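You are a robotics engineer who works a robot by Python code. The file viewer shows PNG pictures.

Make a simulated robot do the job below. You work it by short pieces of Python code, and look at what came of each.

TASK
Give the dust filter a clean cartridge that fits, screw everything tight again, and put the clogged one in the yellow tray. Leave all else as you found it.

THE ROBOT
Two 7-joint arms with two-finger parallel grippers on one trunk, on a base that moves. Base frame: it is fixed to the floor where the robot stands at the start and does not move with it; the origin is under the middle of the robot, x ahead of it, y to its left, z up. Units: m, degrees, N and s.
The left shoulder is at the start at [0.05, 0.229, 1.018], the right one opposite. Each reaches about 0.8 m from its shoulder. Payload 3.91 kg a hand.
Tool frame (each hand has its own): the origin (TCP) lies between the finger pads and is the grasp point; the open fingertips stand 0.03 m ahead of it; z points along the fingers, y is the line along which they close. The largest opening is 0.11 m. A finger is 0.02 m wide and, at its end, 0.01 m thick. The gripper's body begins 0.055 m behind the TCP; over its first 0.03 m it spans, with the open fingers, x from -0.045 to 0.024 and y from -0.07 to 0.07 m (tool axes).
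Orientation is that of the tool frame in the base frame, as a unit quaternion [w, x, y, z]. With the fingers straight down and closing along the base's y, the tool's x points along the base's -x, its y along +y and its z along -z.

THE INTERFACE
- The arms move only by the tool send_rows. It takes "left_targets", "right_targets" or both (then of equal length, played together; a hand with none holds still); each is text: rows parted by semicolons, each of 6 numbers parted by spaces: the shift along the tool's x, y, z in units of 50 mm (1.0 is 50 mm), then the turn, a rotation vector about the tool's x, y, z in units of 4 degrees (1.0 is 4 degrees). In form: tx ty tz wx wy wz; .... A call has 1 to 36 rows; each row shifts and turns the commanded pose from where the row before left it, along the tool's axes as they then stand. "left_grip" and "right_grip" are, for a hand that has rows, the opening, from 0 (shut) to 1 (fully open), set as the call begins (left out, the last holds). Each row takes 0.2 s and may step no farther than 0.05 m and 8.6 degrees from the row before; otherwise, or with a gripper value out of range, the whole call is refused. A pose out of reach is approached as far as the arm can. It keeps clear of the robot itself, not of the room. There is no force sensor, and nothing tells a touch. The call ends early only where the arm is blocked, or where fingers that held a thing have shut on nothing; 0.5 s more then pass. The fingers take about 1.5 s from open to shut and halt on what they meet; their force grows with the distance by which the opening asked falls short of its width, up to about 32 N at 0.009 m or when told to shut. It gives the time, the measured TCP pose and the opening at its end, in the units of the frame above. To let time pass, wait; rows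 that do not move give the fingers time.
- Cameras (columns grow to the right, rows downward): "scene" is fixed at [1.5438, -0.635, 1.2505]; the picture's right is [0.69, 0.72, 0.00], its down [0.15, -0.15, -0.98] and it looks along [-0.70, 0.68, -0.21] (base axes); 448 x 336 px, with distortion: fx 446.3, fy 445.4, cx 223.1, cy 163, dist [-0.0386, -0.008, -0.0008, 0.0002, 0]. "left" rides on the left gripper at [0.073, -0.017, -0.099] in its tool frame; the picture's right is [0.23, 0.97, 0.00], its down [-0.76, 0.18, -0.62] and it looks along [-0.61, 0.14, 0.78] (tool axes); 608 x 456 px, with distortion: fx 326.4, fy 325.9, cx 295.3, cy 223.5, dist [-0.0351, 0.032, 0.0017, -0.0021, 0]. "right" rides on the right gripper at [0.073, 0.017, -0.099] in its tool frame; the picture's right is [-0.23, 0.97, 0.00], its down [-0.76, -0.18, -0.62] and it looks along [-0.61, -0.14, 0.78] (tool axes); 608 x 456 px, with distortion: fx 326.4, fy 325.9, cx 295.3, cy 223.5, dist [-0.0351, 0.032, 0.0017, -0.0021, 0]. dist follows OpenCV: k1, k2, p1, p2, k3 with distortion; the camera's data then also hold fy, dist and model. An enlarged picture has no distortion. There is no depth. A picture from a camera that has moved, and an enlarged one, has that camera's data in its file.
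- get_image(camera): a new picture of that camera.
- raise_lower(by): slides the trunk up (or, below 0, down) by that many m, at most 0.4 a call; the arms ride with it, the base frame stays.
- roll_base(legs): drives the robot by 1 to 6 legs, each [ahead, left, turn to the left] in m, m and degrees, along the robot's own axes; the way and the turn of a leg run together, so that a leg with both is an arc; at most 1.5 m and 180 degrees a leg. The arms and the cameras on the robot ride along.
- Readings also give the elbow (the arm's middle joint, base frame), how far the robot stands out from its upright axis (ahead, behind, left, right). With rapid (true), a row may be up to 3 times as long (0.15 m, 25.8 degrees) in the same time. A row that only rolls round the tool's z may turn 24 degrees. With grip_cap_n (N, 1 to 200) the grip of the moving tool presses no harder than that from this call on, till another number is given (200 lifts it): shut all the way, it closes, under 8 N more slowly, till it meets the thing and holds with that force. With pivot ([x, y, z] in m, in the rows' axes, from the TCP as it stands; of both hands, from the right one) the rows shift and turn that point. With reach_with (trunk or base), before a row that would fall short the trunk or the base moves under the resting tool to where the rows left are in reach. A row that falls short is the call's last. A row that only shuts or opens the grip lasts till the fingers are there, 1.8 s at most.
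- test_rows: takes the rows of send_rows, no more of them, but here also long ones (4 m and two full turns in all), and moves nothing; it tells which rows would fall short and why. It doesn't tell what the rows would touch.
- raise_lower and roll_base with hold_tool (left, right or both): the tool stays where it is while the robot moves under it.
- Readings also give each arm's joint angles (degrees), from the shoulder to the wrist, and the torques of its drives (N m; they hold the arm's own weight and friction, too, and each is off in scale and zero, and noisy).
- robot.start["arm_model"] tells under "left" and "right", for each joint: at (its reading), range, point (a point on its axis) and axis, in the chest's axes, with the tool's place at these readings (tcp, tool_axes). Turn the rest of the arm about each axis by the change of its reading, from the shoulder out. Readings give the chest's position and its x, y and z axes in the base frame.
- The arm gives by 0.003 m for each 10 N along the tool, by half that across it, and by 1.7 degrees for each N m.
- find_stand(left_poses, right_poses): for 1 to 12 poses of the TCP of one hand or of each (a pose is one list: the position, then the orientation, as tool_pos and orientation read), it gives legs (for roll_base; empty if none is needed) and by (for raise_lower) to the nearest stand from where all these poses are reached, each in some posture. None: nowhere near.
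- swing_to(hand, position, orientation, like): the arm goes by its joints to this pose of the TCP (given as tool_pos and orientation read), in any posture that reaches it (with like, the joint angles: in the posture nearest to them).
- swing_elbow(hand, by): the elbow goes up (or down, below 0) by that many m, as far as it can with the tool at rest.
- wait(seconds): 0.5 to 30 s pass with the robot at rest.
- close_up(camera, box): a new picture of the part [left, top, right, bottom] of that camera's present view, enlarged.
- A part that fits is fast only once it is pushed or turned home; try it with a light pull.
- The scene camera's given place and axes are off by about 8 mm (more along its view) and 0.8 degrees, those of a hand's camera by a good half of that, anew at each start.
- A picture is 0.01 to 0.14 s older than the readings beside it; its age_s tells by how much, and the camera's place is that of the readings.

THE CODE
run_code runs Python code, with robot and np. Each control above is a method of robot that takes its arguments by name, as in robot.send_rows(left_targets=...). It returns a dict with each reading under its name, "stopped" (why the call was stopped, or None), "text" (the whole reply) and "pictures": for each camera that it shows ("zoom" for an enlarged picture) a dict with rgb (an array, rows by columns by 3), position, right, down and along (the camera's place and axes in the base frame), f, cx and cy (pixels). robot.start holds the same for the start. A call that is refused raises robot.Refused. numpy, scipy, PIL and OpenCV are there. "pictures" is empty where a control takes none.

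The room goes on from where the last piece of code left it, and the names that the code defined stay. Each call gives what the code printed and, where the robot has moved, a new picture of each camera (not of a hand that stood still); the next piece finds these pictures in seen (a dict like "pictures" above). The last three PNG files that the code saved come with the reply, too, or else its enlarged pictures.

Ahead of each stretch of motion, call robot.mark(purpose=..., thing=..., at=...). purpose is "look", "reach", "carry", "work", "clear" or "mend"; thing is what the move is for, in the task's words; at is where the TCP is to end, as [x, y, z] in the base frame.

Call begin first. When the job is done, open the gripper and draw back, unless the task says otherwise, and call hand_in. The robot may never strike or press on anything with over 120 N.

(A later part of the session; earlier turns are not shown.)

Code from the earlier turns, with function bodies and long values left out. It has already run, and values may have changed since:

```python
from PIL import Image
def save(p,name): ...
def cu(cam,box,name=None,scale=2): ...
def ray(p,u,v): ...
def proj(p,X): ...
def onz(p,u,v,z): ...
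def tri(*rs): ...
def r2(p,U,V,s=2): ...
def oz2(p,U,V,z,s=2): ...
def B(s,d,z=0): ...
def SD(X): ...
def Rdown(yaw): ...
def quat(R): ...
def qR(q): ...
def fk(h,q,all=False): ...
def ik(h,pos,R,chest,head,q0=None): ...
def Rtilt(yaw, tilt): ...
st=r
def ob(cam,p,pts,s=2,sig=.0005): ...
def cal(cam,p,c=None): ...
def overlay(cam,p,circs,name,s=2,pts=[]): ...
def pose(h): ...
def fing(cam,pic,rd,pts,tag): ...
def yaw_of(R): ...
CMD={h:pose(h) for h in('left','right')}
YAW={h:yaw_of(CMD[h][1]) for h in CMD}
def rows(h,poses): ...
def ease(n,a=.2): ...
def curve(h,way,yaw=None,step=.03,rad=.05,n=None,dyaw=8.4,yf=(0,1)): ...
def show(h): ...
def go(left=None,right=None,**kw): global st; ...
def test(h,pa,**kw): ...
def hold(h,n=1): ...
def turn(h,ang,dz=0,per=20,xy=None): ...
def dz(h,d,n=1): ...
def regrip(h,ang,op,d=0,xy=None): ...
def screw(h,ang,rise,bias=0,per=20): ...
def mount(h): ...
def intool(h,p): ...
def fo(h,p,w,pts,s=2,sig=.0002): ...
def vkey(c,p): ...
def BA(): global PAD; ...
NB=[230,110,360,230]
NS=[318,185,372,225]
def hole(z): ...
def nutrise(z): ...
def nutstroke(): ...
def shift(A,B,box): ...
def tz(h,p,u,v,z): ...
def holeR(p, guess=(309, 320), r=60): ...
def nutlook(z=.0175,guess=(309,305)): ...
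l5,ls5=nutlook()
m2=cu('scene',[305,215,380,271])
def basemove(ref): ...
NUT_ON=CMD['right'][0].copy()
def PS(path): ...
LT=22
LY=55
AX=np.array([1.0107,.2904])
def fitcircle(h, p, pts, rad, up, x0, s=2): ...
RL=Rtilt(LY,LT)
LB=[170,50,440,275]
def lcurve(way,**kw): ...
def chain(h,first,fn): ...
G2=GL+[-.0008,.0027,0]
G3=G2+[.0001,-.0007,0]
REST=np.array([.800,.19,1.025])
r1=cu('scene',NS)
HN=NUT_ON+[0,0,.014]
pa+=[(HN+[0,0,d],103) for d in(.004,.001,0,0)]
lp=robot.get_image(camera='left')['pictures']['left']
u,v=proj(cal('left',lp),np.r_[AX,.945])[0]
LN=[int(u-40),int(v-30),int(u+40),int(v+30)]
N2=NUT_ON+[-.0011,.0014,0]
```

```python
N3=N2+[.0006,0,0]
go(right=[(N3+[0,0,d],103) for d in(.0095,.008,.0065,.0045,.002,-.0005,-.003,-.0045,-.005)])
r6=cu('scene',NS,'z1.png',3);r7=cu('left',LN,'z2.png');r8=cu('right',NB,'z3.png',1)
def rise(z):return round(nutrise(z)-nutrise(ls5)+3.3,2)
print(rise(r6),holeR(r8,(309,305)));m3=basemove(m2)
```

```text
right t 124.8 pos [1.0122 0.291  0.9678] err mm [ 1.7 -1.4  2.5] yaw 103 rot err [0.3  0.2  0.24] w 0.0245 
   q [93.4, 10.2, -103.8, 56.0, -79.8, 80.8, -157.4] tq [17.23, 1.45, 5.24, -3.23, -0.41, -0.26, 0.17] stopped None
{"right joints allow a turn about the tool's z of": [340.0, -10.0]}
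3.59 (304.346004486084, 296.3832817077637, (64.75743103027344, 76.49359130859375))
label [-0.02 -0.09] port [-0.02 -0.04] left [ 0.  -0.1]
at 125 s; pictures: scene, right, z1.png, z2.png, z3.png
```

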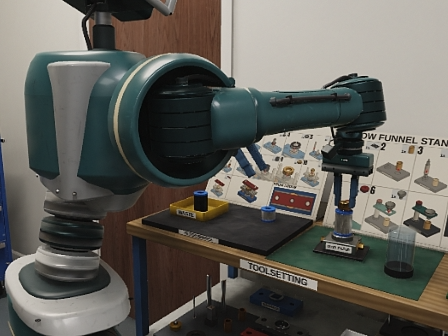

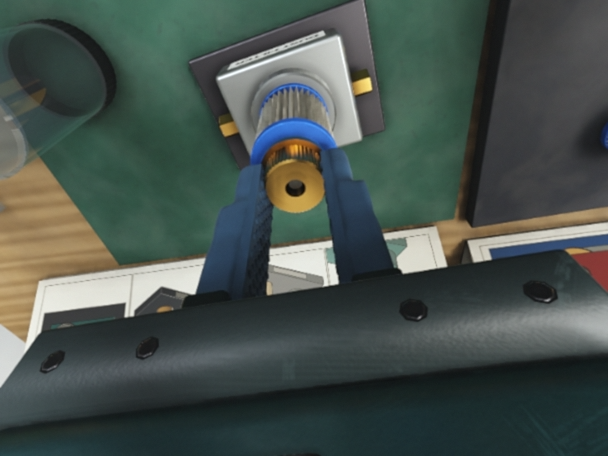

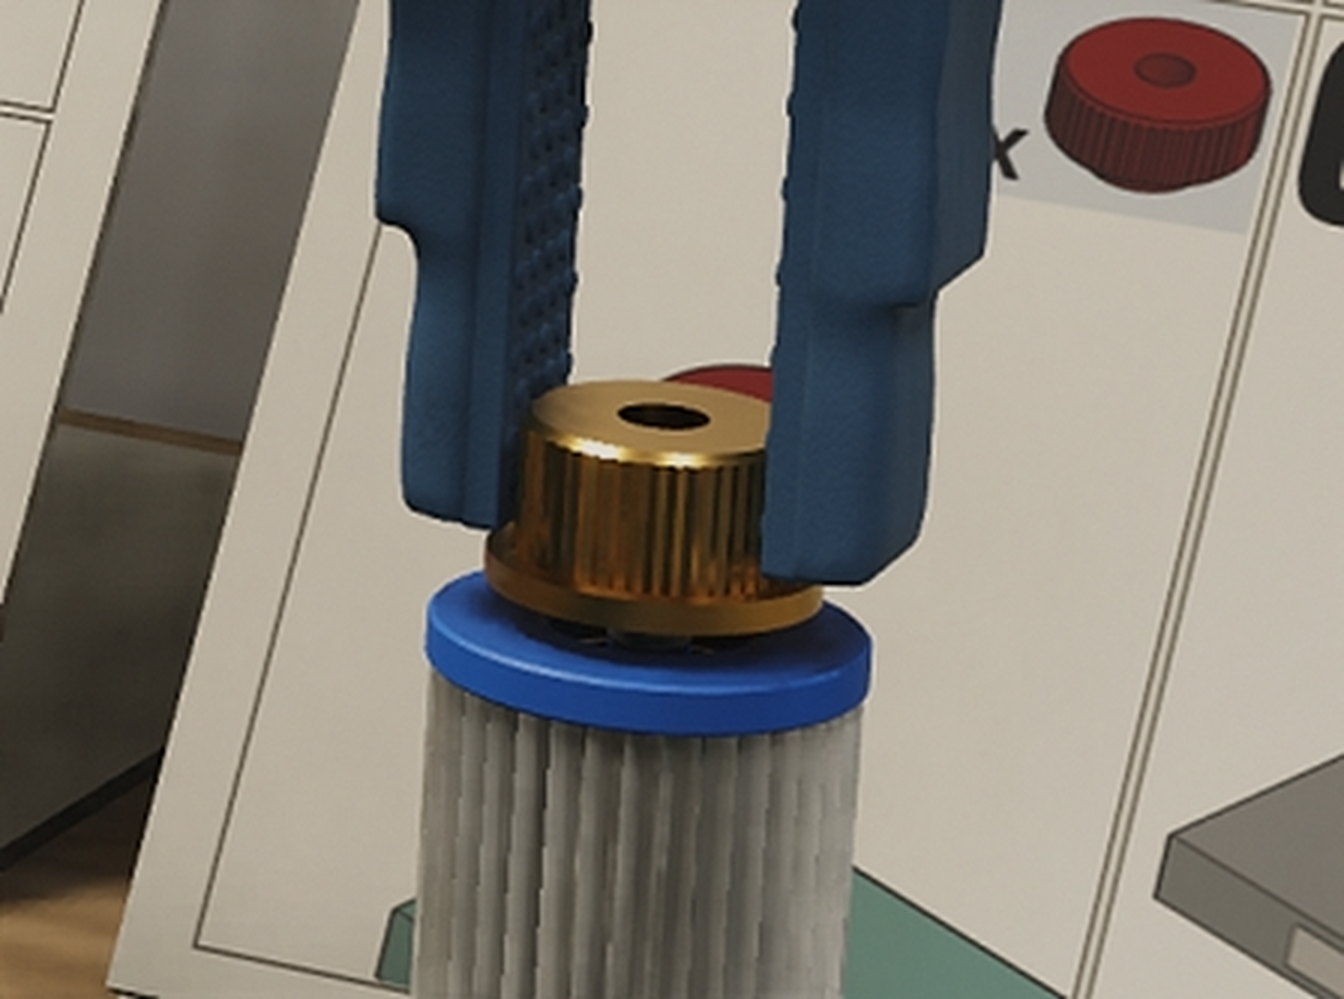

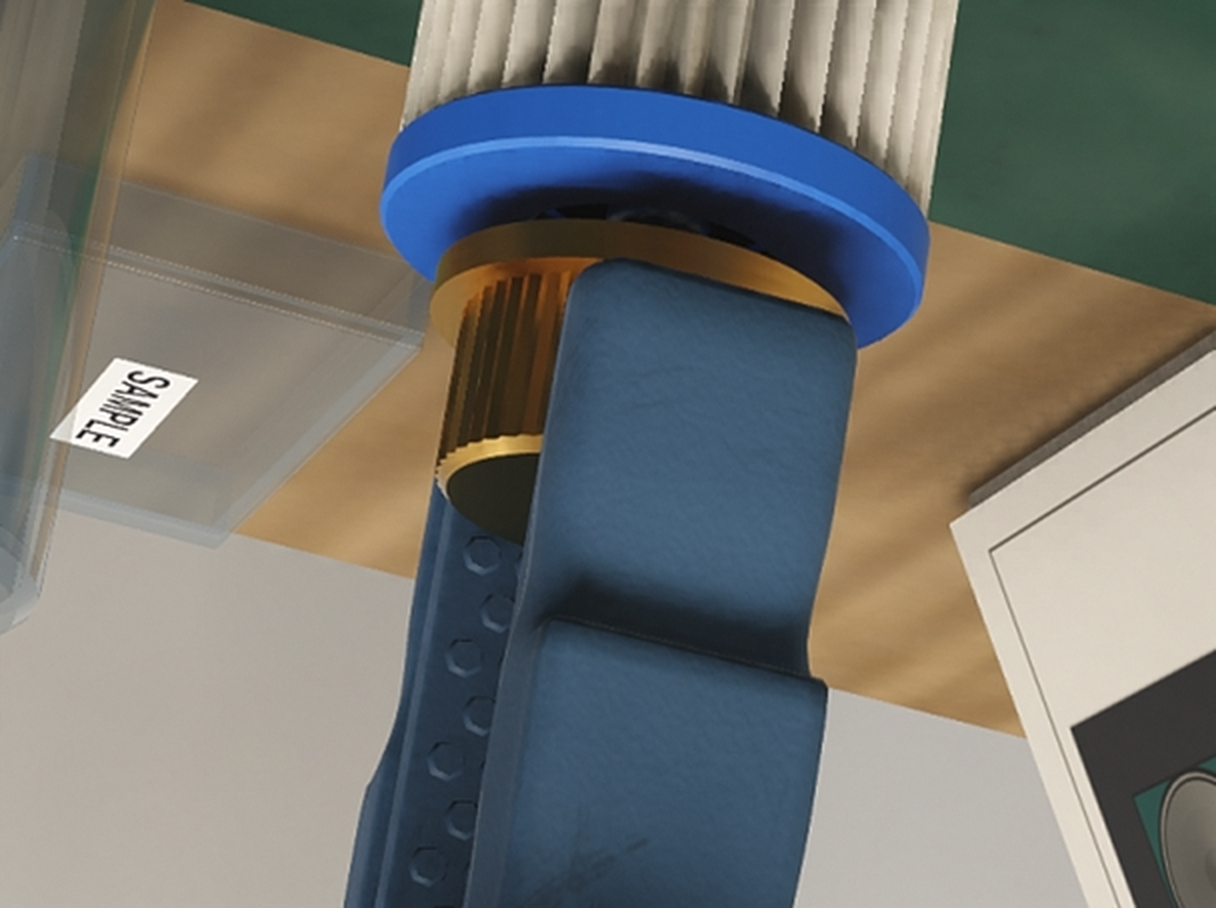

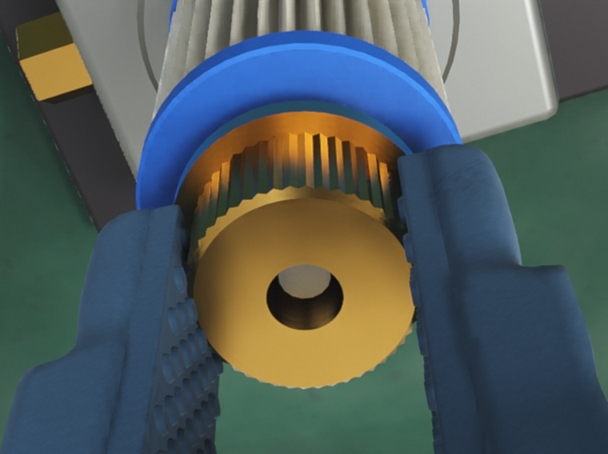

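```python
def orbit(h,ang,rise_,bias,off,per=20):
    p0=CMD[h][0];y0=YAW[h];off=np.array([off[0],off[1],0]);c=p0+Rdown(y0)@off
    return [(c-Rdown(y)@off+(p-p0),y) for p,y in screw(h,ang,rise_,bias,per)],c
pa,NAX=orbit('right',-317,-.0011,-.001,(.0009,0));print(NAX)
robot.mark(purpose='work',thing='cartridge nut',at=[NAX[0],NAX[1],.962])
go(right=pa)
s1=cu('scene',NS,'z1.png',3);s2=cu('left',LN,'z2.png');s3=cu('right',NB,'z3.png',1)
print(rise(s1),holeR(s3,(309,305)));m3=basemove(m2)
```

```text
[1.0107 0.2915 0.9653]
right t 128.6 pos [1.0114 0.2904 0.9658] err mm [ 1.4 -1.6  2.6] yaw -214.0 rot err [-0.03 -0.11  0.17] w 0.0245 
   q [102.5, 5.6, -124.8, 55.4, -59.3, 71.3, 155.8] tq [15.56, 1.24, 3.84, -4.36, -0.15, -0.46, 0.17] stopped None
{"right joints allow a turn about the tool's z of": [20.0, -330.0]}
2.36 (304.4355812072754, 296.46118927001953, (65.30387115478516, 76.47509765625))
label [-0.03 -0.09] port [-0.   -0.03] left [ 0.01 -0.06]
at 129 s; pictures: scene, right, z1.png, z2.png, z3.png
```

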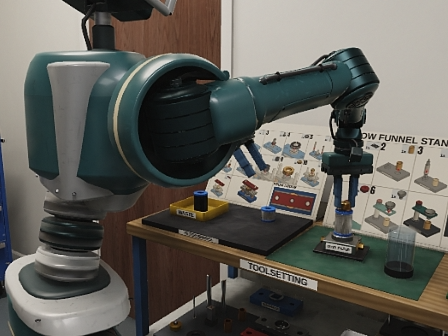

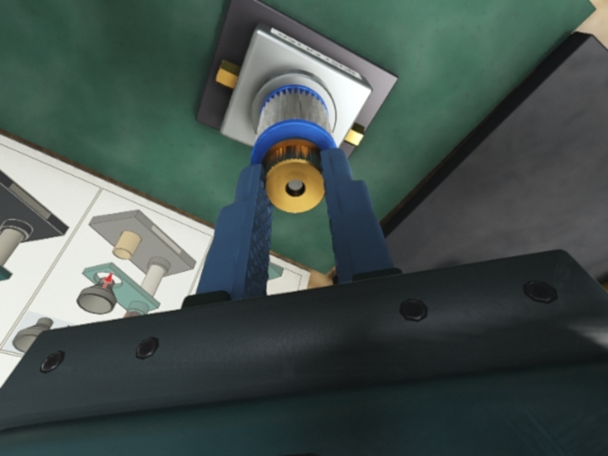

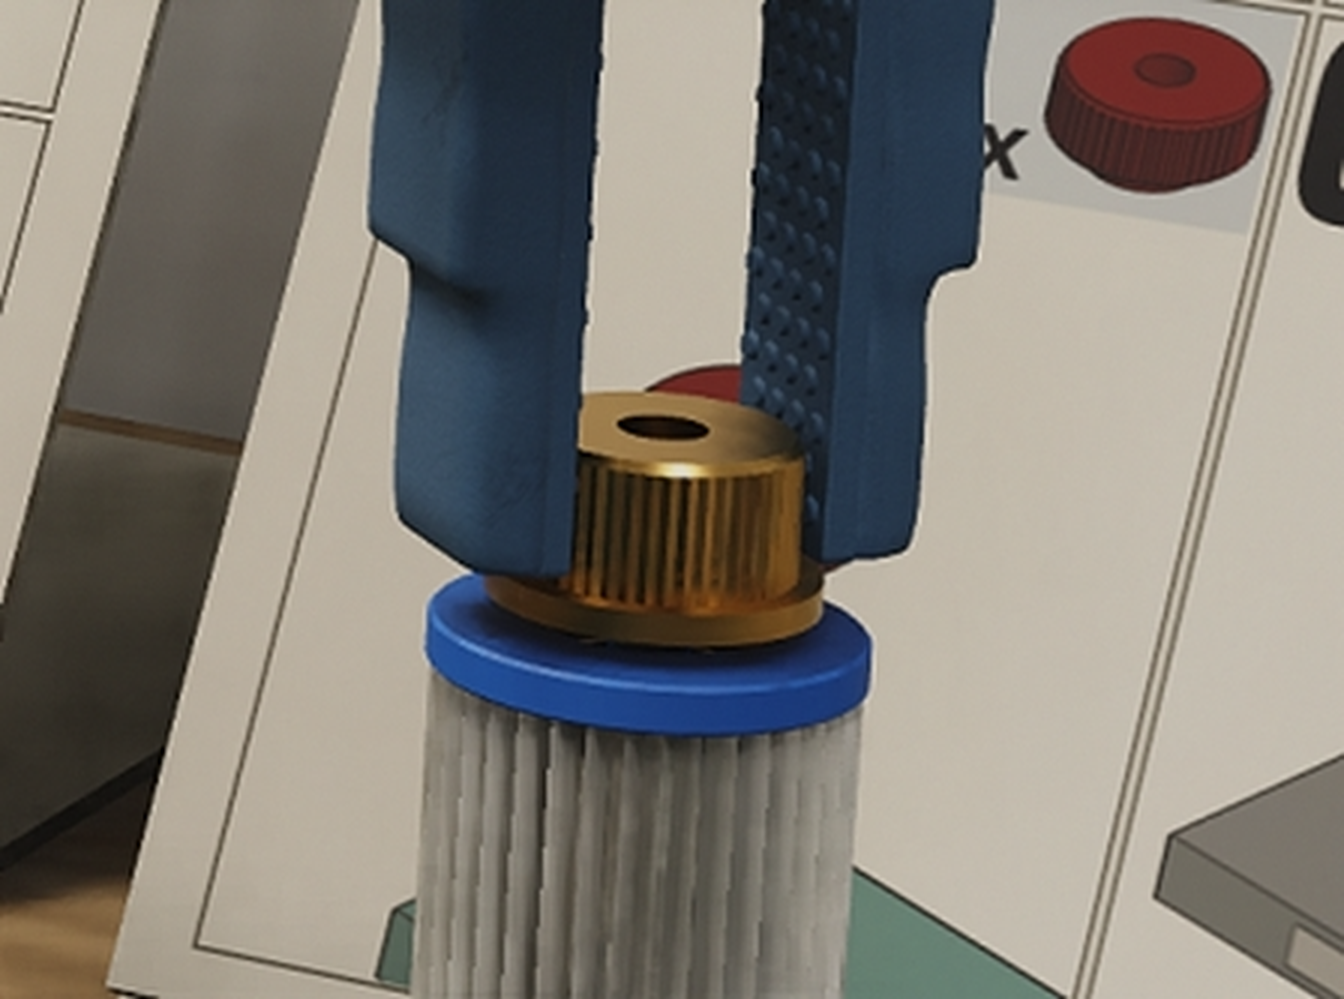

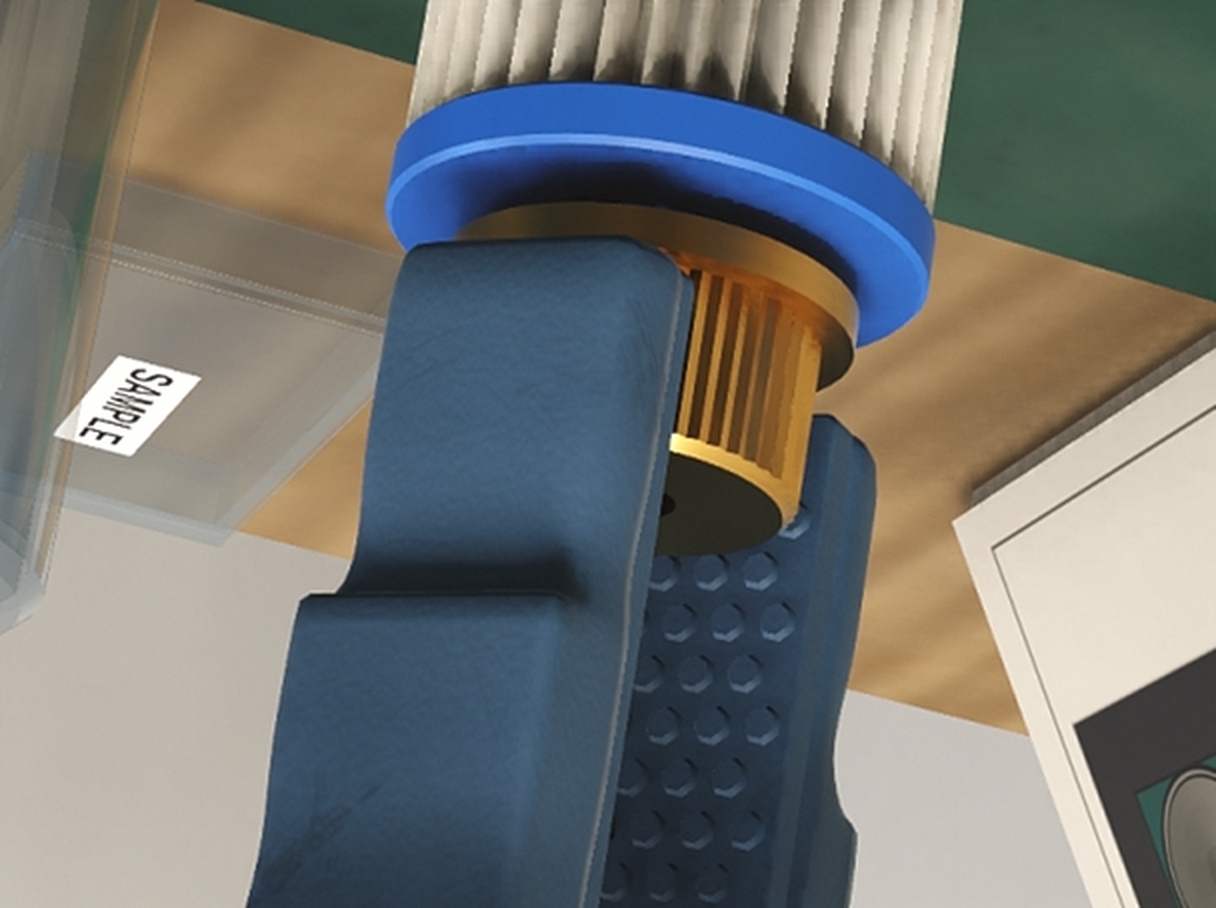

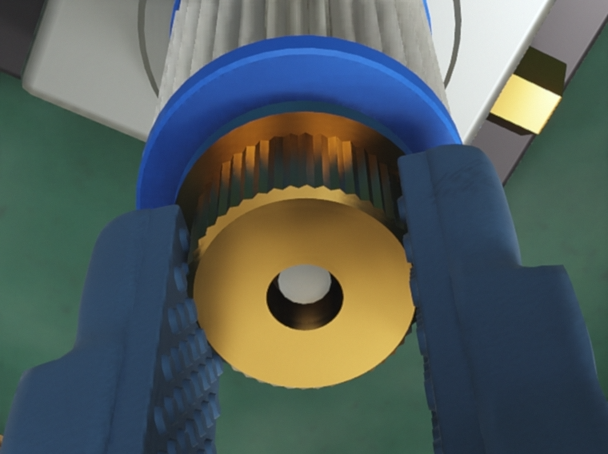

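```python
NXY=NAX[:2].copy()
regrip('right',317,.40,.9645-CMD['right'][0][2],xy=NXY)
t1,ts1=nutlook();t2=cu('left',LN,'z3.png')
```

```text
right t 132.5 pos [1.0104 0.2908 0.9636] err mm [-0.3 -0.7 -0.9] yaw 103.0 rot err [0.   0.   0.07] w 0.0444 
   q [92.7, 10.3, -102.8, 56.2, -80.9, 81.2, -156.9] tq [16.66, 1.05, 5.31, -1.76, 0.15, -0.02, 0.12] stopped None
{"right joints allow a turn about the tool's z of": [340.0, -10.0]}
hole 306.2 307.9 [65.  77.1] tool [ 0.1081  0.085  17.5   ] world [ -0.0585  -0.1244 -17.5   ]
at 132 s; pictures: scene, right, z1.png, z2.png, z3.png
```

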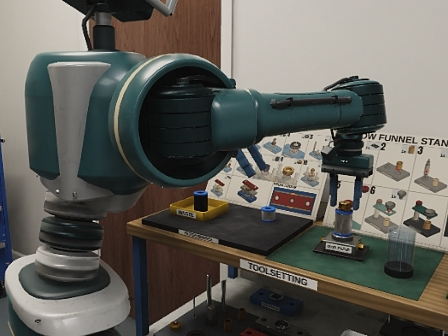

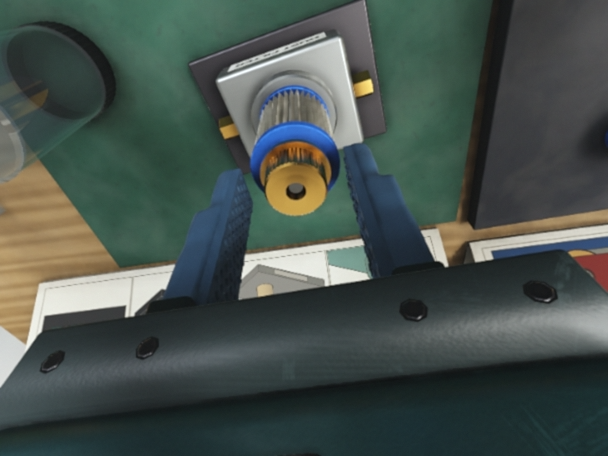

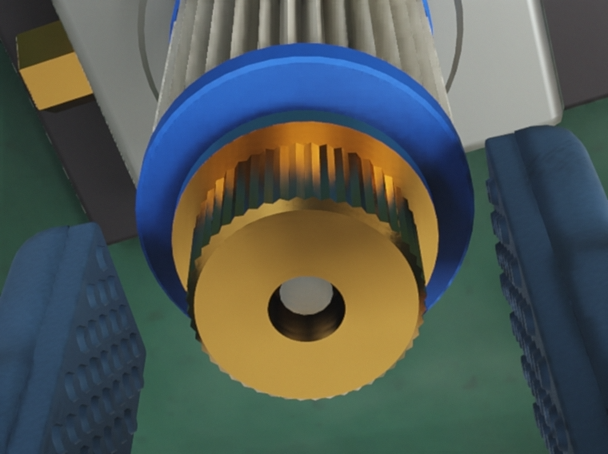

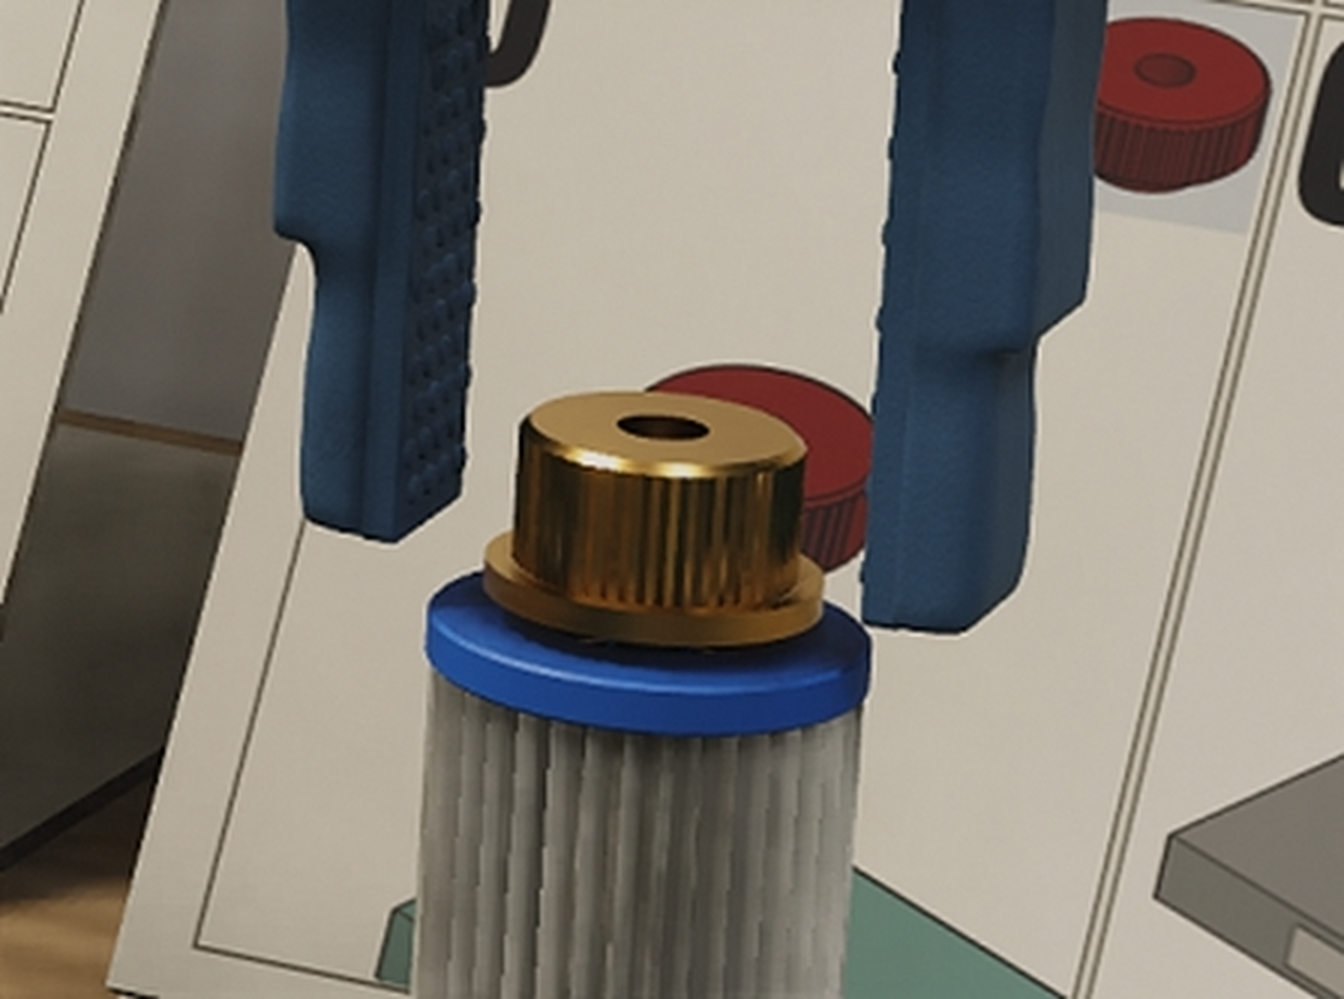

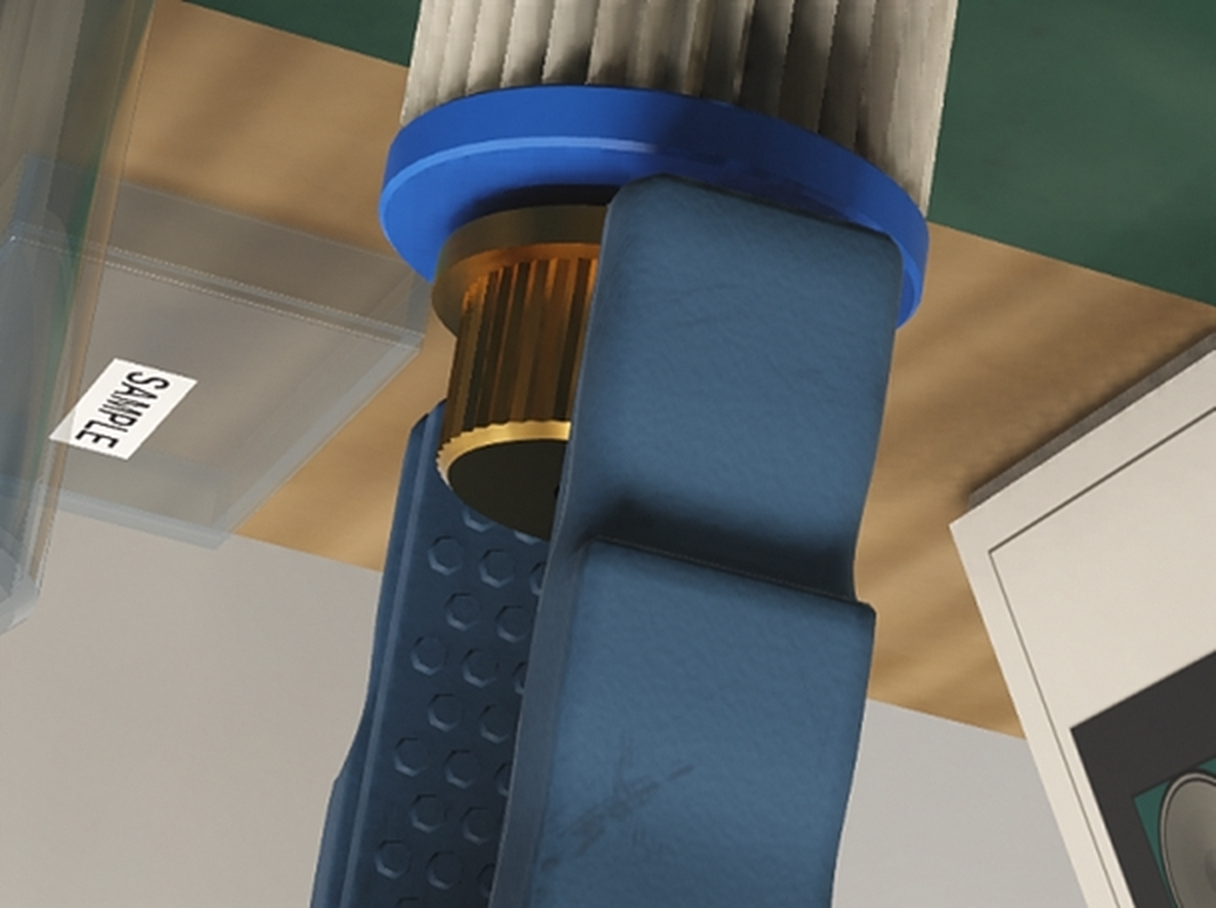

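```python
go(right=hold('right'),right_grip=0)
go(right=screw('right',-317,-.0011,-.0005,per=22.5))
m3=basemove(m2)
regrip('right',317,.40,.0005)
t3,ts3=nutlook();print(rise(ts3))
u,v,_=holeR(t3,(309,305))
if np.hypot(u-307,v-307)<10:
    go(right=hold('right'),right_grip=0)
    go(right=screw('right',-317,-.0011,-.0005,per=22.5))
    t4,ts4=nutlook();print(rise(ts4));m3=basemove(m2)
```

```text
right t 133.2 pos [1.0105 0.2905 0.9634] err mm [-0.2 -1.  -1.1] yaw 103.0 rot err [0.16 0.02 0.24] w 0.0245 
   q [92.7, 10.3, -102.8, 56.2, -80.9, 81.3, -157.1] tq [17.24, -0.19, 5.82, -2.29, 0.17, -0.46, 0.16] stopped None
{"right joints allow a turn about the tool's z of": [340.0, -10.0]}
right t 136.6 pos [1.0121 0.29   0.962 ] err mm [ 1.4 -1.5 -0.9] yaw -214.0 rot err [ 0.08 -0.14  0.03] w 0.0244 
   q [102.9, 5.7, -125.9, 56.2, -58.5, 70.3, 156.0] tq [17.11, 0.87, 4.62, -4.65, 0.04, 0.0, 0.19] stopped None
{"right joints allow a turn about the tool's z of": [20.0, -330.0]}
label [-0.04 -0.06] port [-0.   -0.05] left [ 0.01 -0.08]
right t 140.9 pos [1.0118 0.2903 0.9633] err mm [ 1.1 -1.2 -0.1] yaw 103.0 rot err [ 0.25 -0.05  0.24] w 0.0443 
   q [92.9, 10.4, -103.5, 56.6, -80.4, 80.6, -156.9] tq [17.3, 0.81, 5.24, -2.16, 0.12, 0.07, 0.21] stopped None
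{"right joints allow a turn about the tool's z of": [340.0, -10.0]}
hole 300.1 310.8 [64.8 76.6] tool [-0.1188 -0.6627 17.5   ] world [  0.6189   0.2649 -17.5   ]
1.42
right t 141.7 pos [1.0133 0.2909 0.9633] err mm [ 2.6 -0.6 -0.1] yaw 103.0 rot err [0.16 0.02 0.07] w 0.0246 
   q [92.9, 10.3, -103.6, 56.4, -80.4, 80.6, -156.8] tq [16.81, -0.4, 5.91, -2.71, 0.15, -0.4, 0.05] stopped None
{"right joints allow a turn about the tool's z of": [340.0, -10.0]}
right t 145.4 pos [1.0121 0.2908 0.9615] err mm [ 1.4 -0.7 -0.3] yaw -214.0 rot err [-0.03 -0.11 -0.19] w 0.0245 
   q [102.6, 5.7, -125.6, 55.9, -58.8, 70.5, 156.2] tq [15.47, 0.43, 3.62, -3.61, 0.25, 0.12, 0.18] stopped None
{"right joints allow a turn about the tool's z of": [20.0, -330.0]}
hole 306.4 309.7 [64.4 76.3] tool [-0.1334  0.0568 17.5   ] world [ -0.1424   0.0276 -17.5   ]
0.57
label [-0.03 -0.09] port [-0.03 -0.05] left [ 0.03 -0.11]
at 145 s; pictures: scene, right, z1.png, z2.png
```

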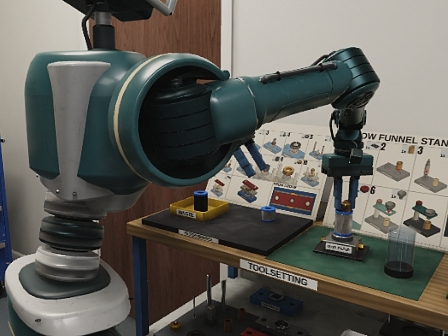

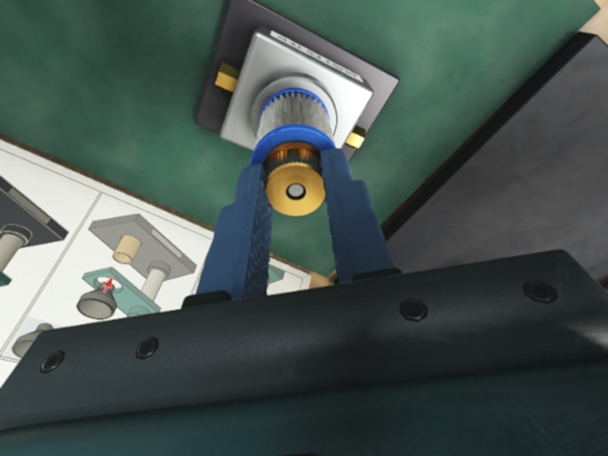

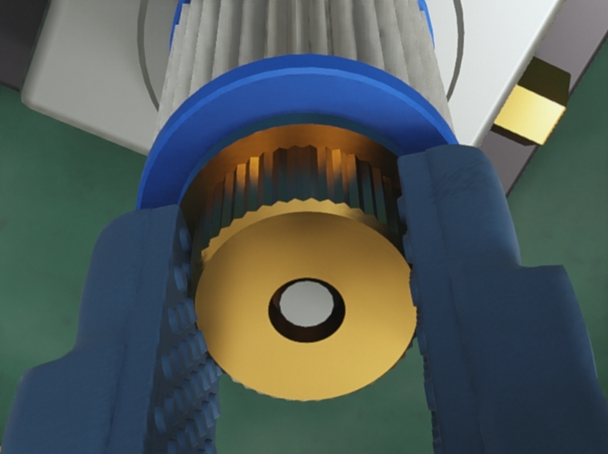

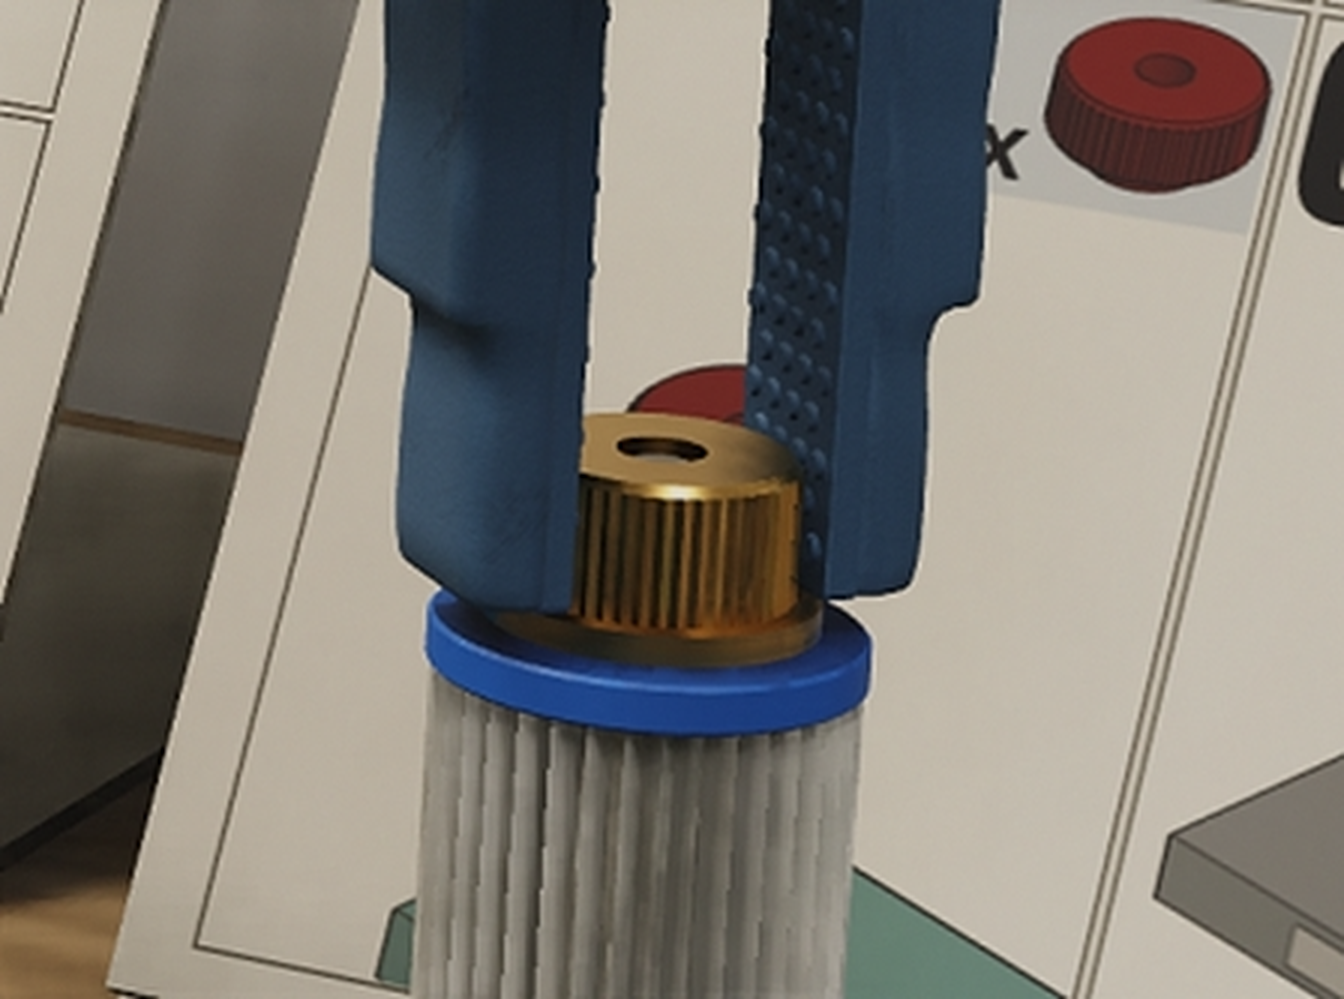

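```python
regrip('right',210,.40,.0005,xy=NXY+[.0002,0])
t5,ts5=nutlook()
u,v,_=holeR(t5,(309,305))
if np.hypot(u-307,v-307)<12:
    go(right=hold('right'),right_grip=0)
    t6=cu('right',NB,'z3.png',1)
    pa=screw('right',-108,-.0004,-.003,per=20)
    pa+=[(pa[-1][0],pa[-1][1]-a) for a in(10,17,22)]
    go(right=pa)
    t7,ts7=nutlook();m3=basemove(m2)
```

```text
right t 148.5 pos [1.0117 0.2907 0.9616] err mm [ 0.8 -0.8 -0.7] yaw -4.0 rot err [ 0.34 -0.01  0.22] w 0.0444 
   q [95.0, 9.8, -108.1, 56.6, -76.3, 78.3, -50.2] tq [16.4, 0.5, 5.17, -3.09, 0.1, 0.0, 0.14] stopped None
{"right joints allow a turn about the tool's z of": [230.0, -120.0]}
hole 307.4 310.7 [63.9 76.5] tool [-0.2915  0.1425 17.5   ] world [  0.3007   0.1218 -17.5   ]
right t 149.2 pos [1.0118 0.2908 0.9615] err mm [ 0.9 -0.7 -0.8] yaw -4.0 rot err [0.23 0.11 0.1 ] w 0.0258 
   q [95.0, 9.8, -108.1, 56.6, -76.3, 78.3, -50.2] tq [16.72, 0.8, 5.28, -2.56, 0.1, -0.05, 0.16] stopped None
{"right joints allow a turn about the tool's z of": [230.0, -120.0]}
right t 151.4 pos [1.0128 0.2896 0.9612] err mm [ 1.9 -1.9  2.3] yaw -134.0 rot err [ 0.24 -0.27  0.26] w 0.0258 
   q [98.8, 8.0, -116.7, 56.1, -68.1, 74.4, 78.1] tq [13.72, 0.52, 3.29, -3.23, 0.08, -0.2, 0.26] stopped None
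{"right joints allow a turn about the tool's z of": [100.0, -250.0]}
hole 267.5 347.3 [24.7 27.7] tool [-4.1224 -5.4236 17.5   ] world [ -6.765    0.8021 -17.5   ]
label [-0.04 -0.09] port [-0.01 -0.03] left [-0.   -0.11]
at 151 s; pictures: scene, right, z3.png, z1.png, z2.png
```

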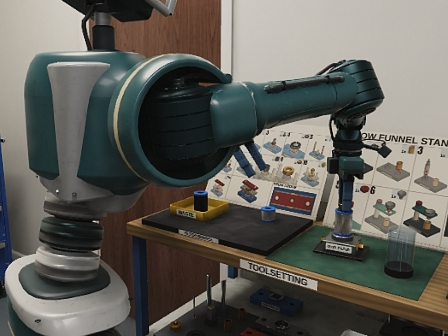

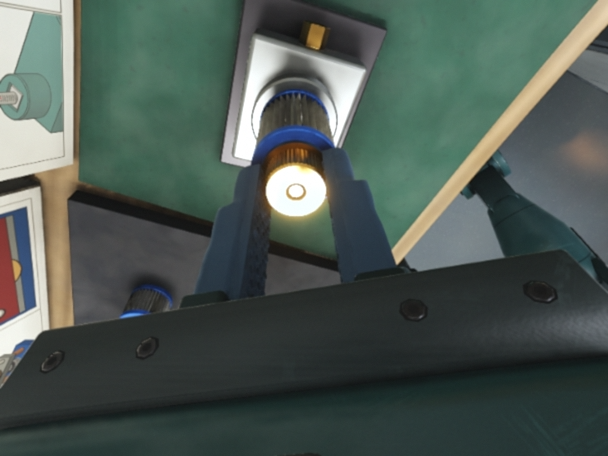

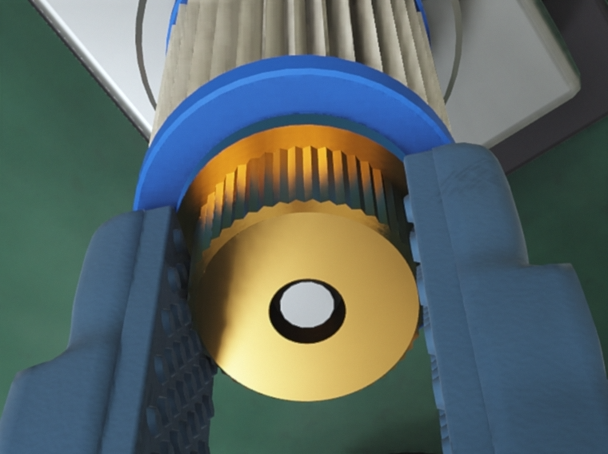

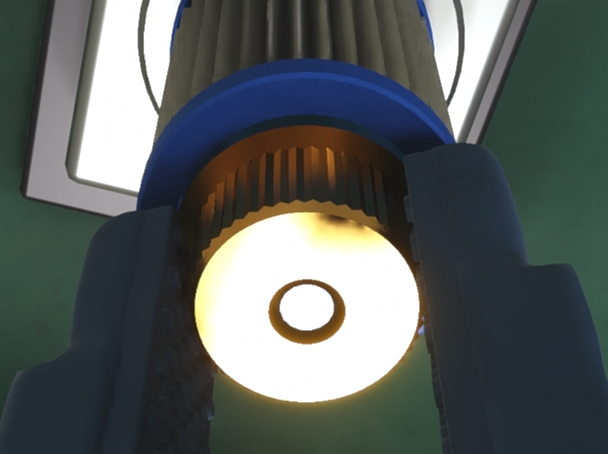

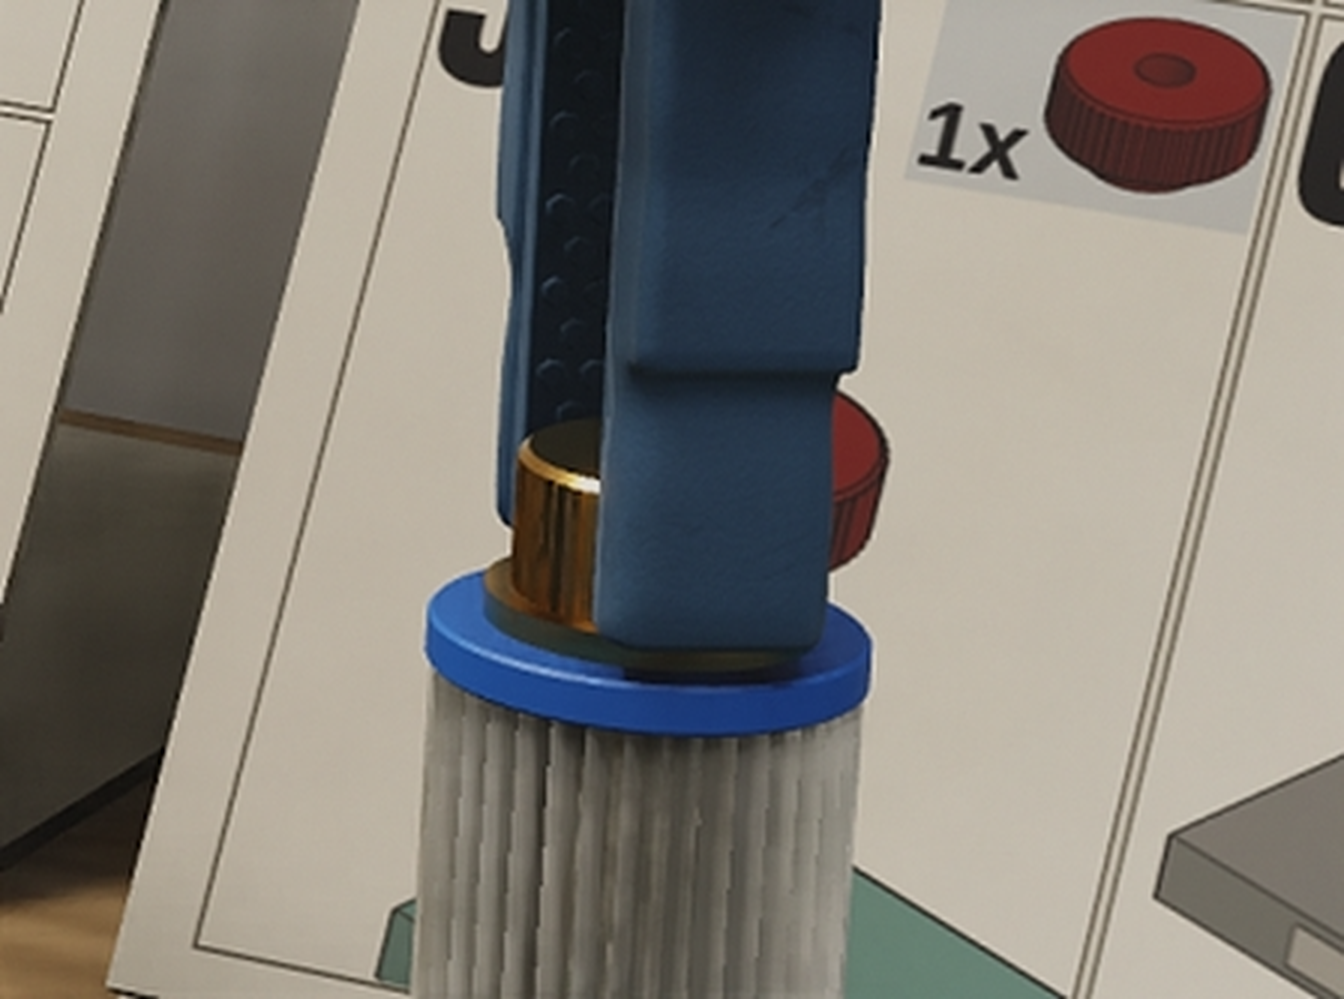

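```python
def strip(ps,box,name,s=3):
    x0,y0,x1,y1=box
    im=Image.fromarray(np.vstack([p['rgb'][y0:y1,x0:x1] for p in ps]).astype(np.uint8));im.resize((im.width*s,im.height*s),Image.LANCZOS).save(name)
seq=[t6,t7]
for i in range(2):
    go(right=turn('right',-10,-.00003,per=5))
    seq.append(cu('right',NB));z=cu('scene',[305,215,380,271]);s=shift(m2,z,(115,150,280,230));print(s)
    if st['right_joint torques'][6]>.55 or abs(s[0])>.7:break
strip(seq,(170,110,440,250),'z1.png')
```

```text
right t 152.1 pos [1.0128 0.2896 0.9612] err mm [ 1.9 -1.9  2.3] yaw -144.0 rot err [ 0.18 -0.18  0.72] w 0.0258 
   q [99.1, 7.8, -117.4, 56.1, -67.5, 74.2, 87.5] tq [14.12, 0.51, 3.38, -3.37, 0.19, -0.2, 0.42] stopped None
{"right joints allow a turn about the tool's z of": [90.0, -260.0]}
[-0.03 -0.09]
right t 152.9 pos [1.0132 0.2898 0.9607] err mm [ 2.3 -1.7  1.9] yaw -154.0 rot err [ 0.46 -0.48  0.49] w 0.0263 
   q [99.5, 7.7, -118.2, 56.2, -67.0, 73.7, 97.8] tq [14.76, 0.67, 3.76, -3.47, 0.06, -0.24, 0.39] stopped None
{"right joints allow a turn about the tool's z of": [80.0, -270.0]}
[-0.03 -0.07]
at 153 s; pictures: scene, right, z1.png
```

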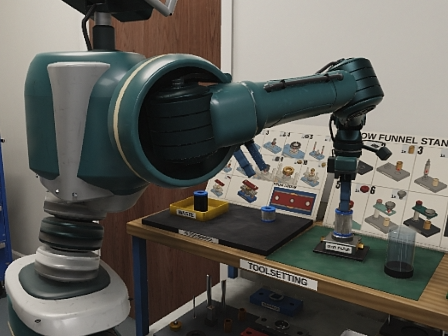

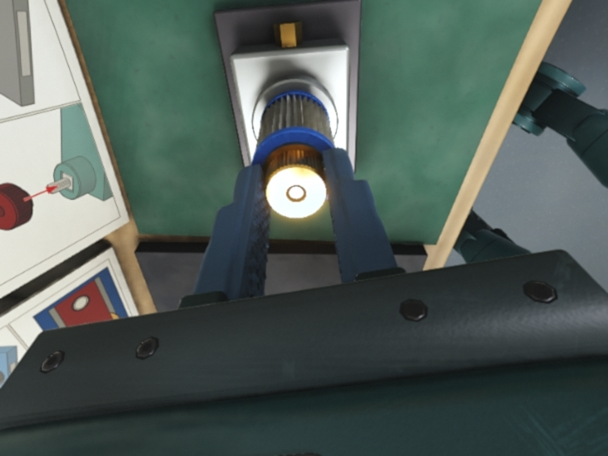

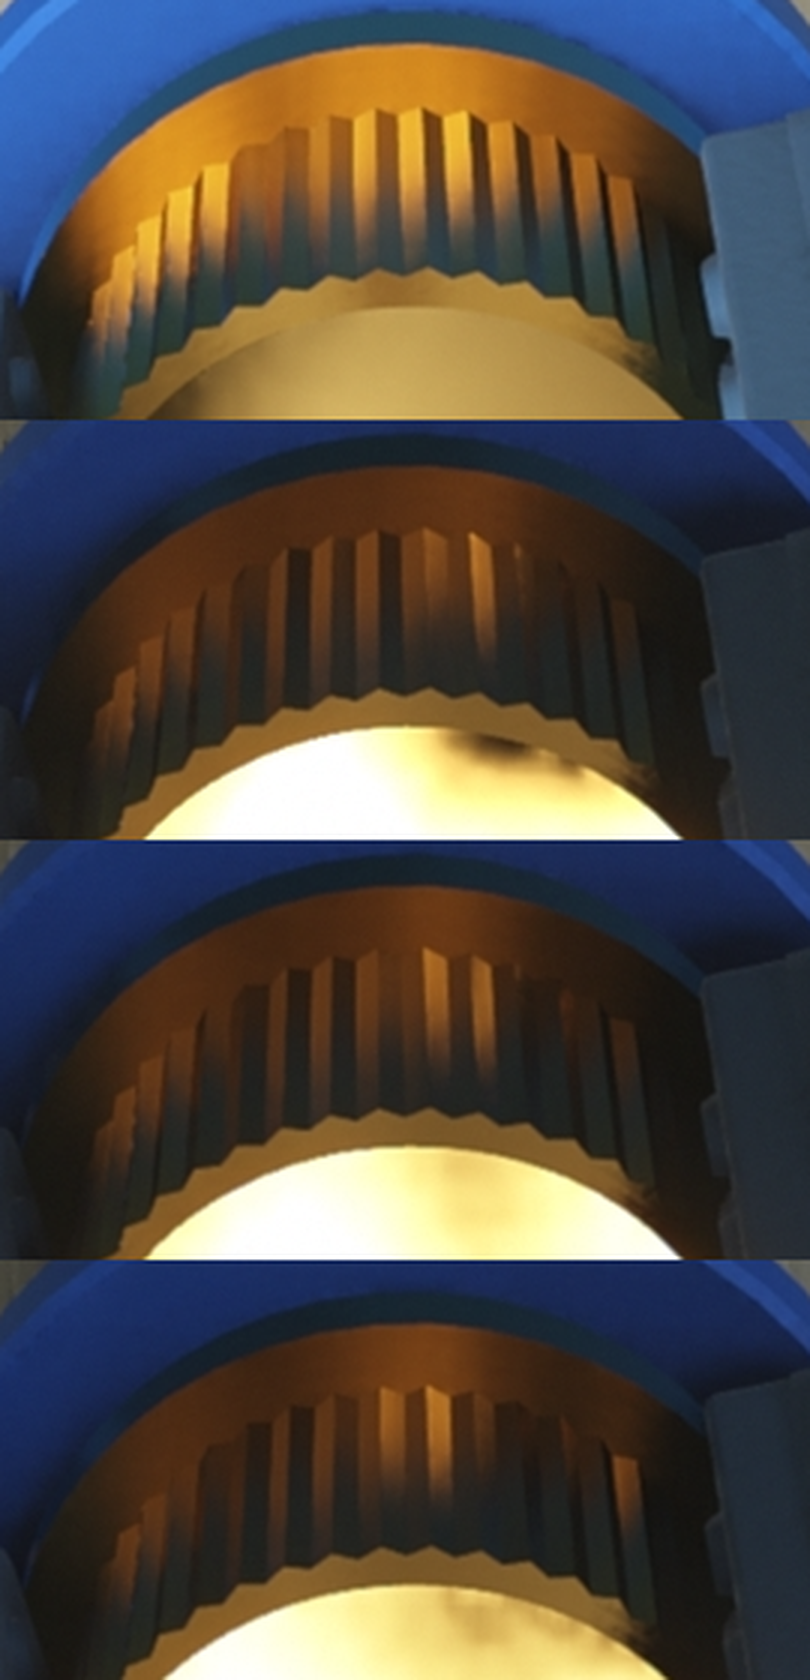

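```python
go(right=turn('right',-13,0,per=4.4))
seq.append(cu('right',NB));m3=basemove(m2)
strip(seq[2:],(170,110,440,250),'z1.png')
def knurl(p):
    # phase of the teeth on the nut's top rim, in the tool frame
    im=p['rgb'].astype(float);q=cal('right',intool('right',p));g=im[...,0]
    return q,g
```

```text
right t 153.8 pos [1.0144 0.2912 0.9606] err mm [ 3.5 -0.3  1.8] yaw -167.0 rot err [ 0.17 -0.44  0.33] w 0.0257 
   q [99.8, 7.5, -119.1, 56.0, -66.0, 73.4, 110.5] tq [14.13, -0.98, 4.93, -1.79, 0.79, -0.62, 0.26] stopped None
{"right joints allow a turn about the tool's z of": [60.0, -280.0]}
label [-0.04 -0.08] port [-0.02 -0.04] left [-0.02 -0.12]
at 154 s; pictures: scene, right, z1.png
```

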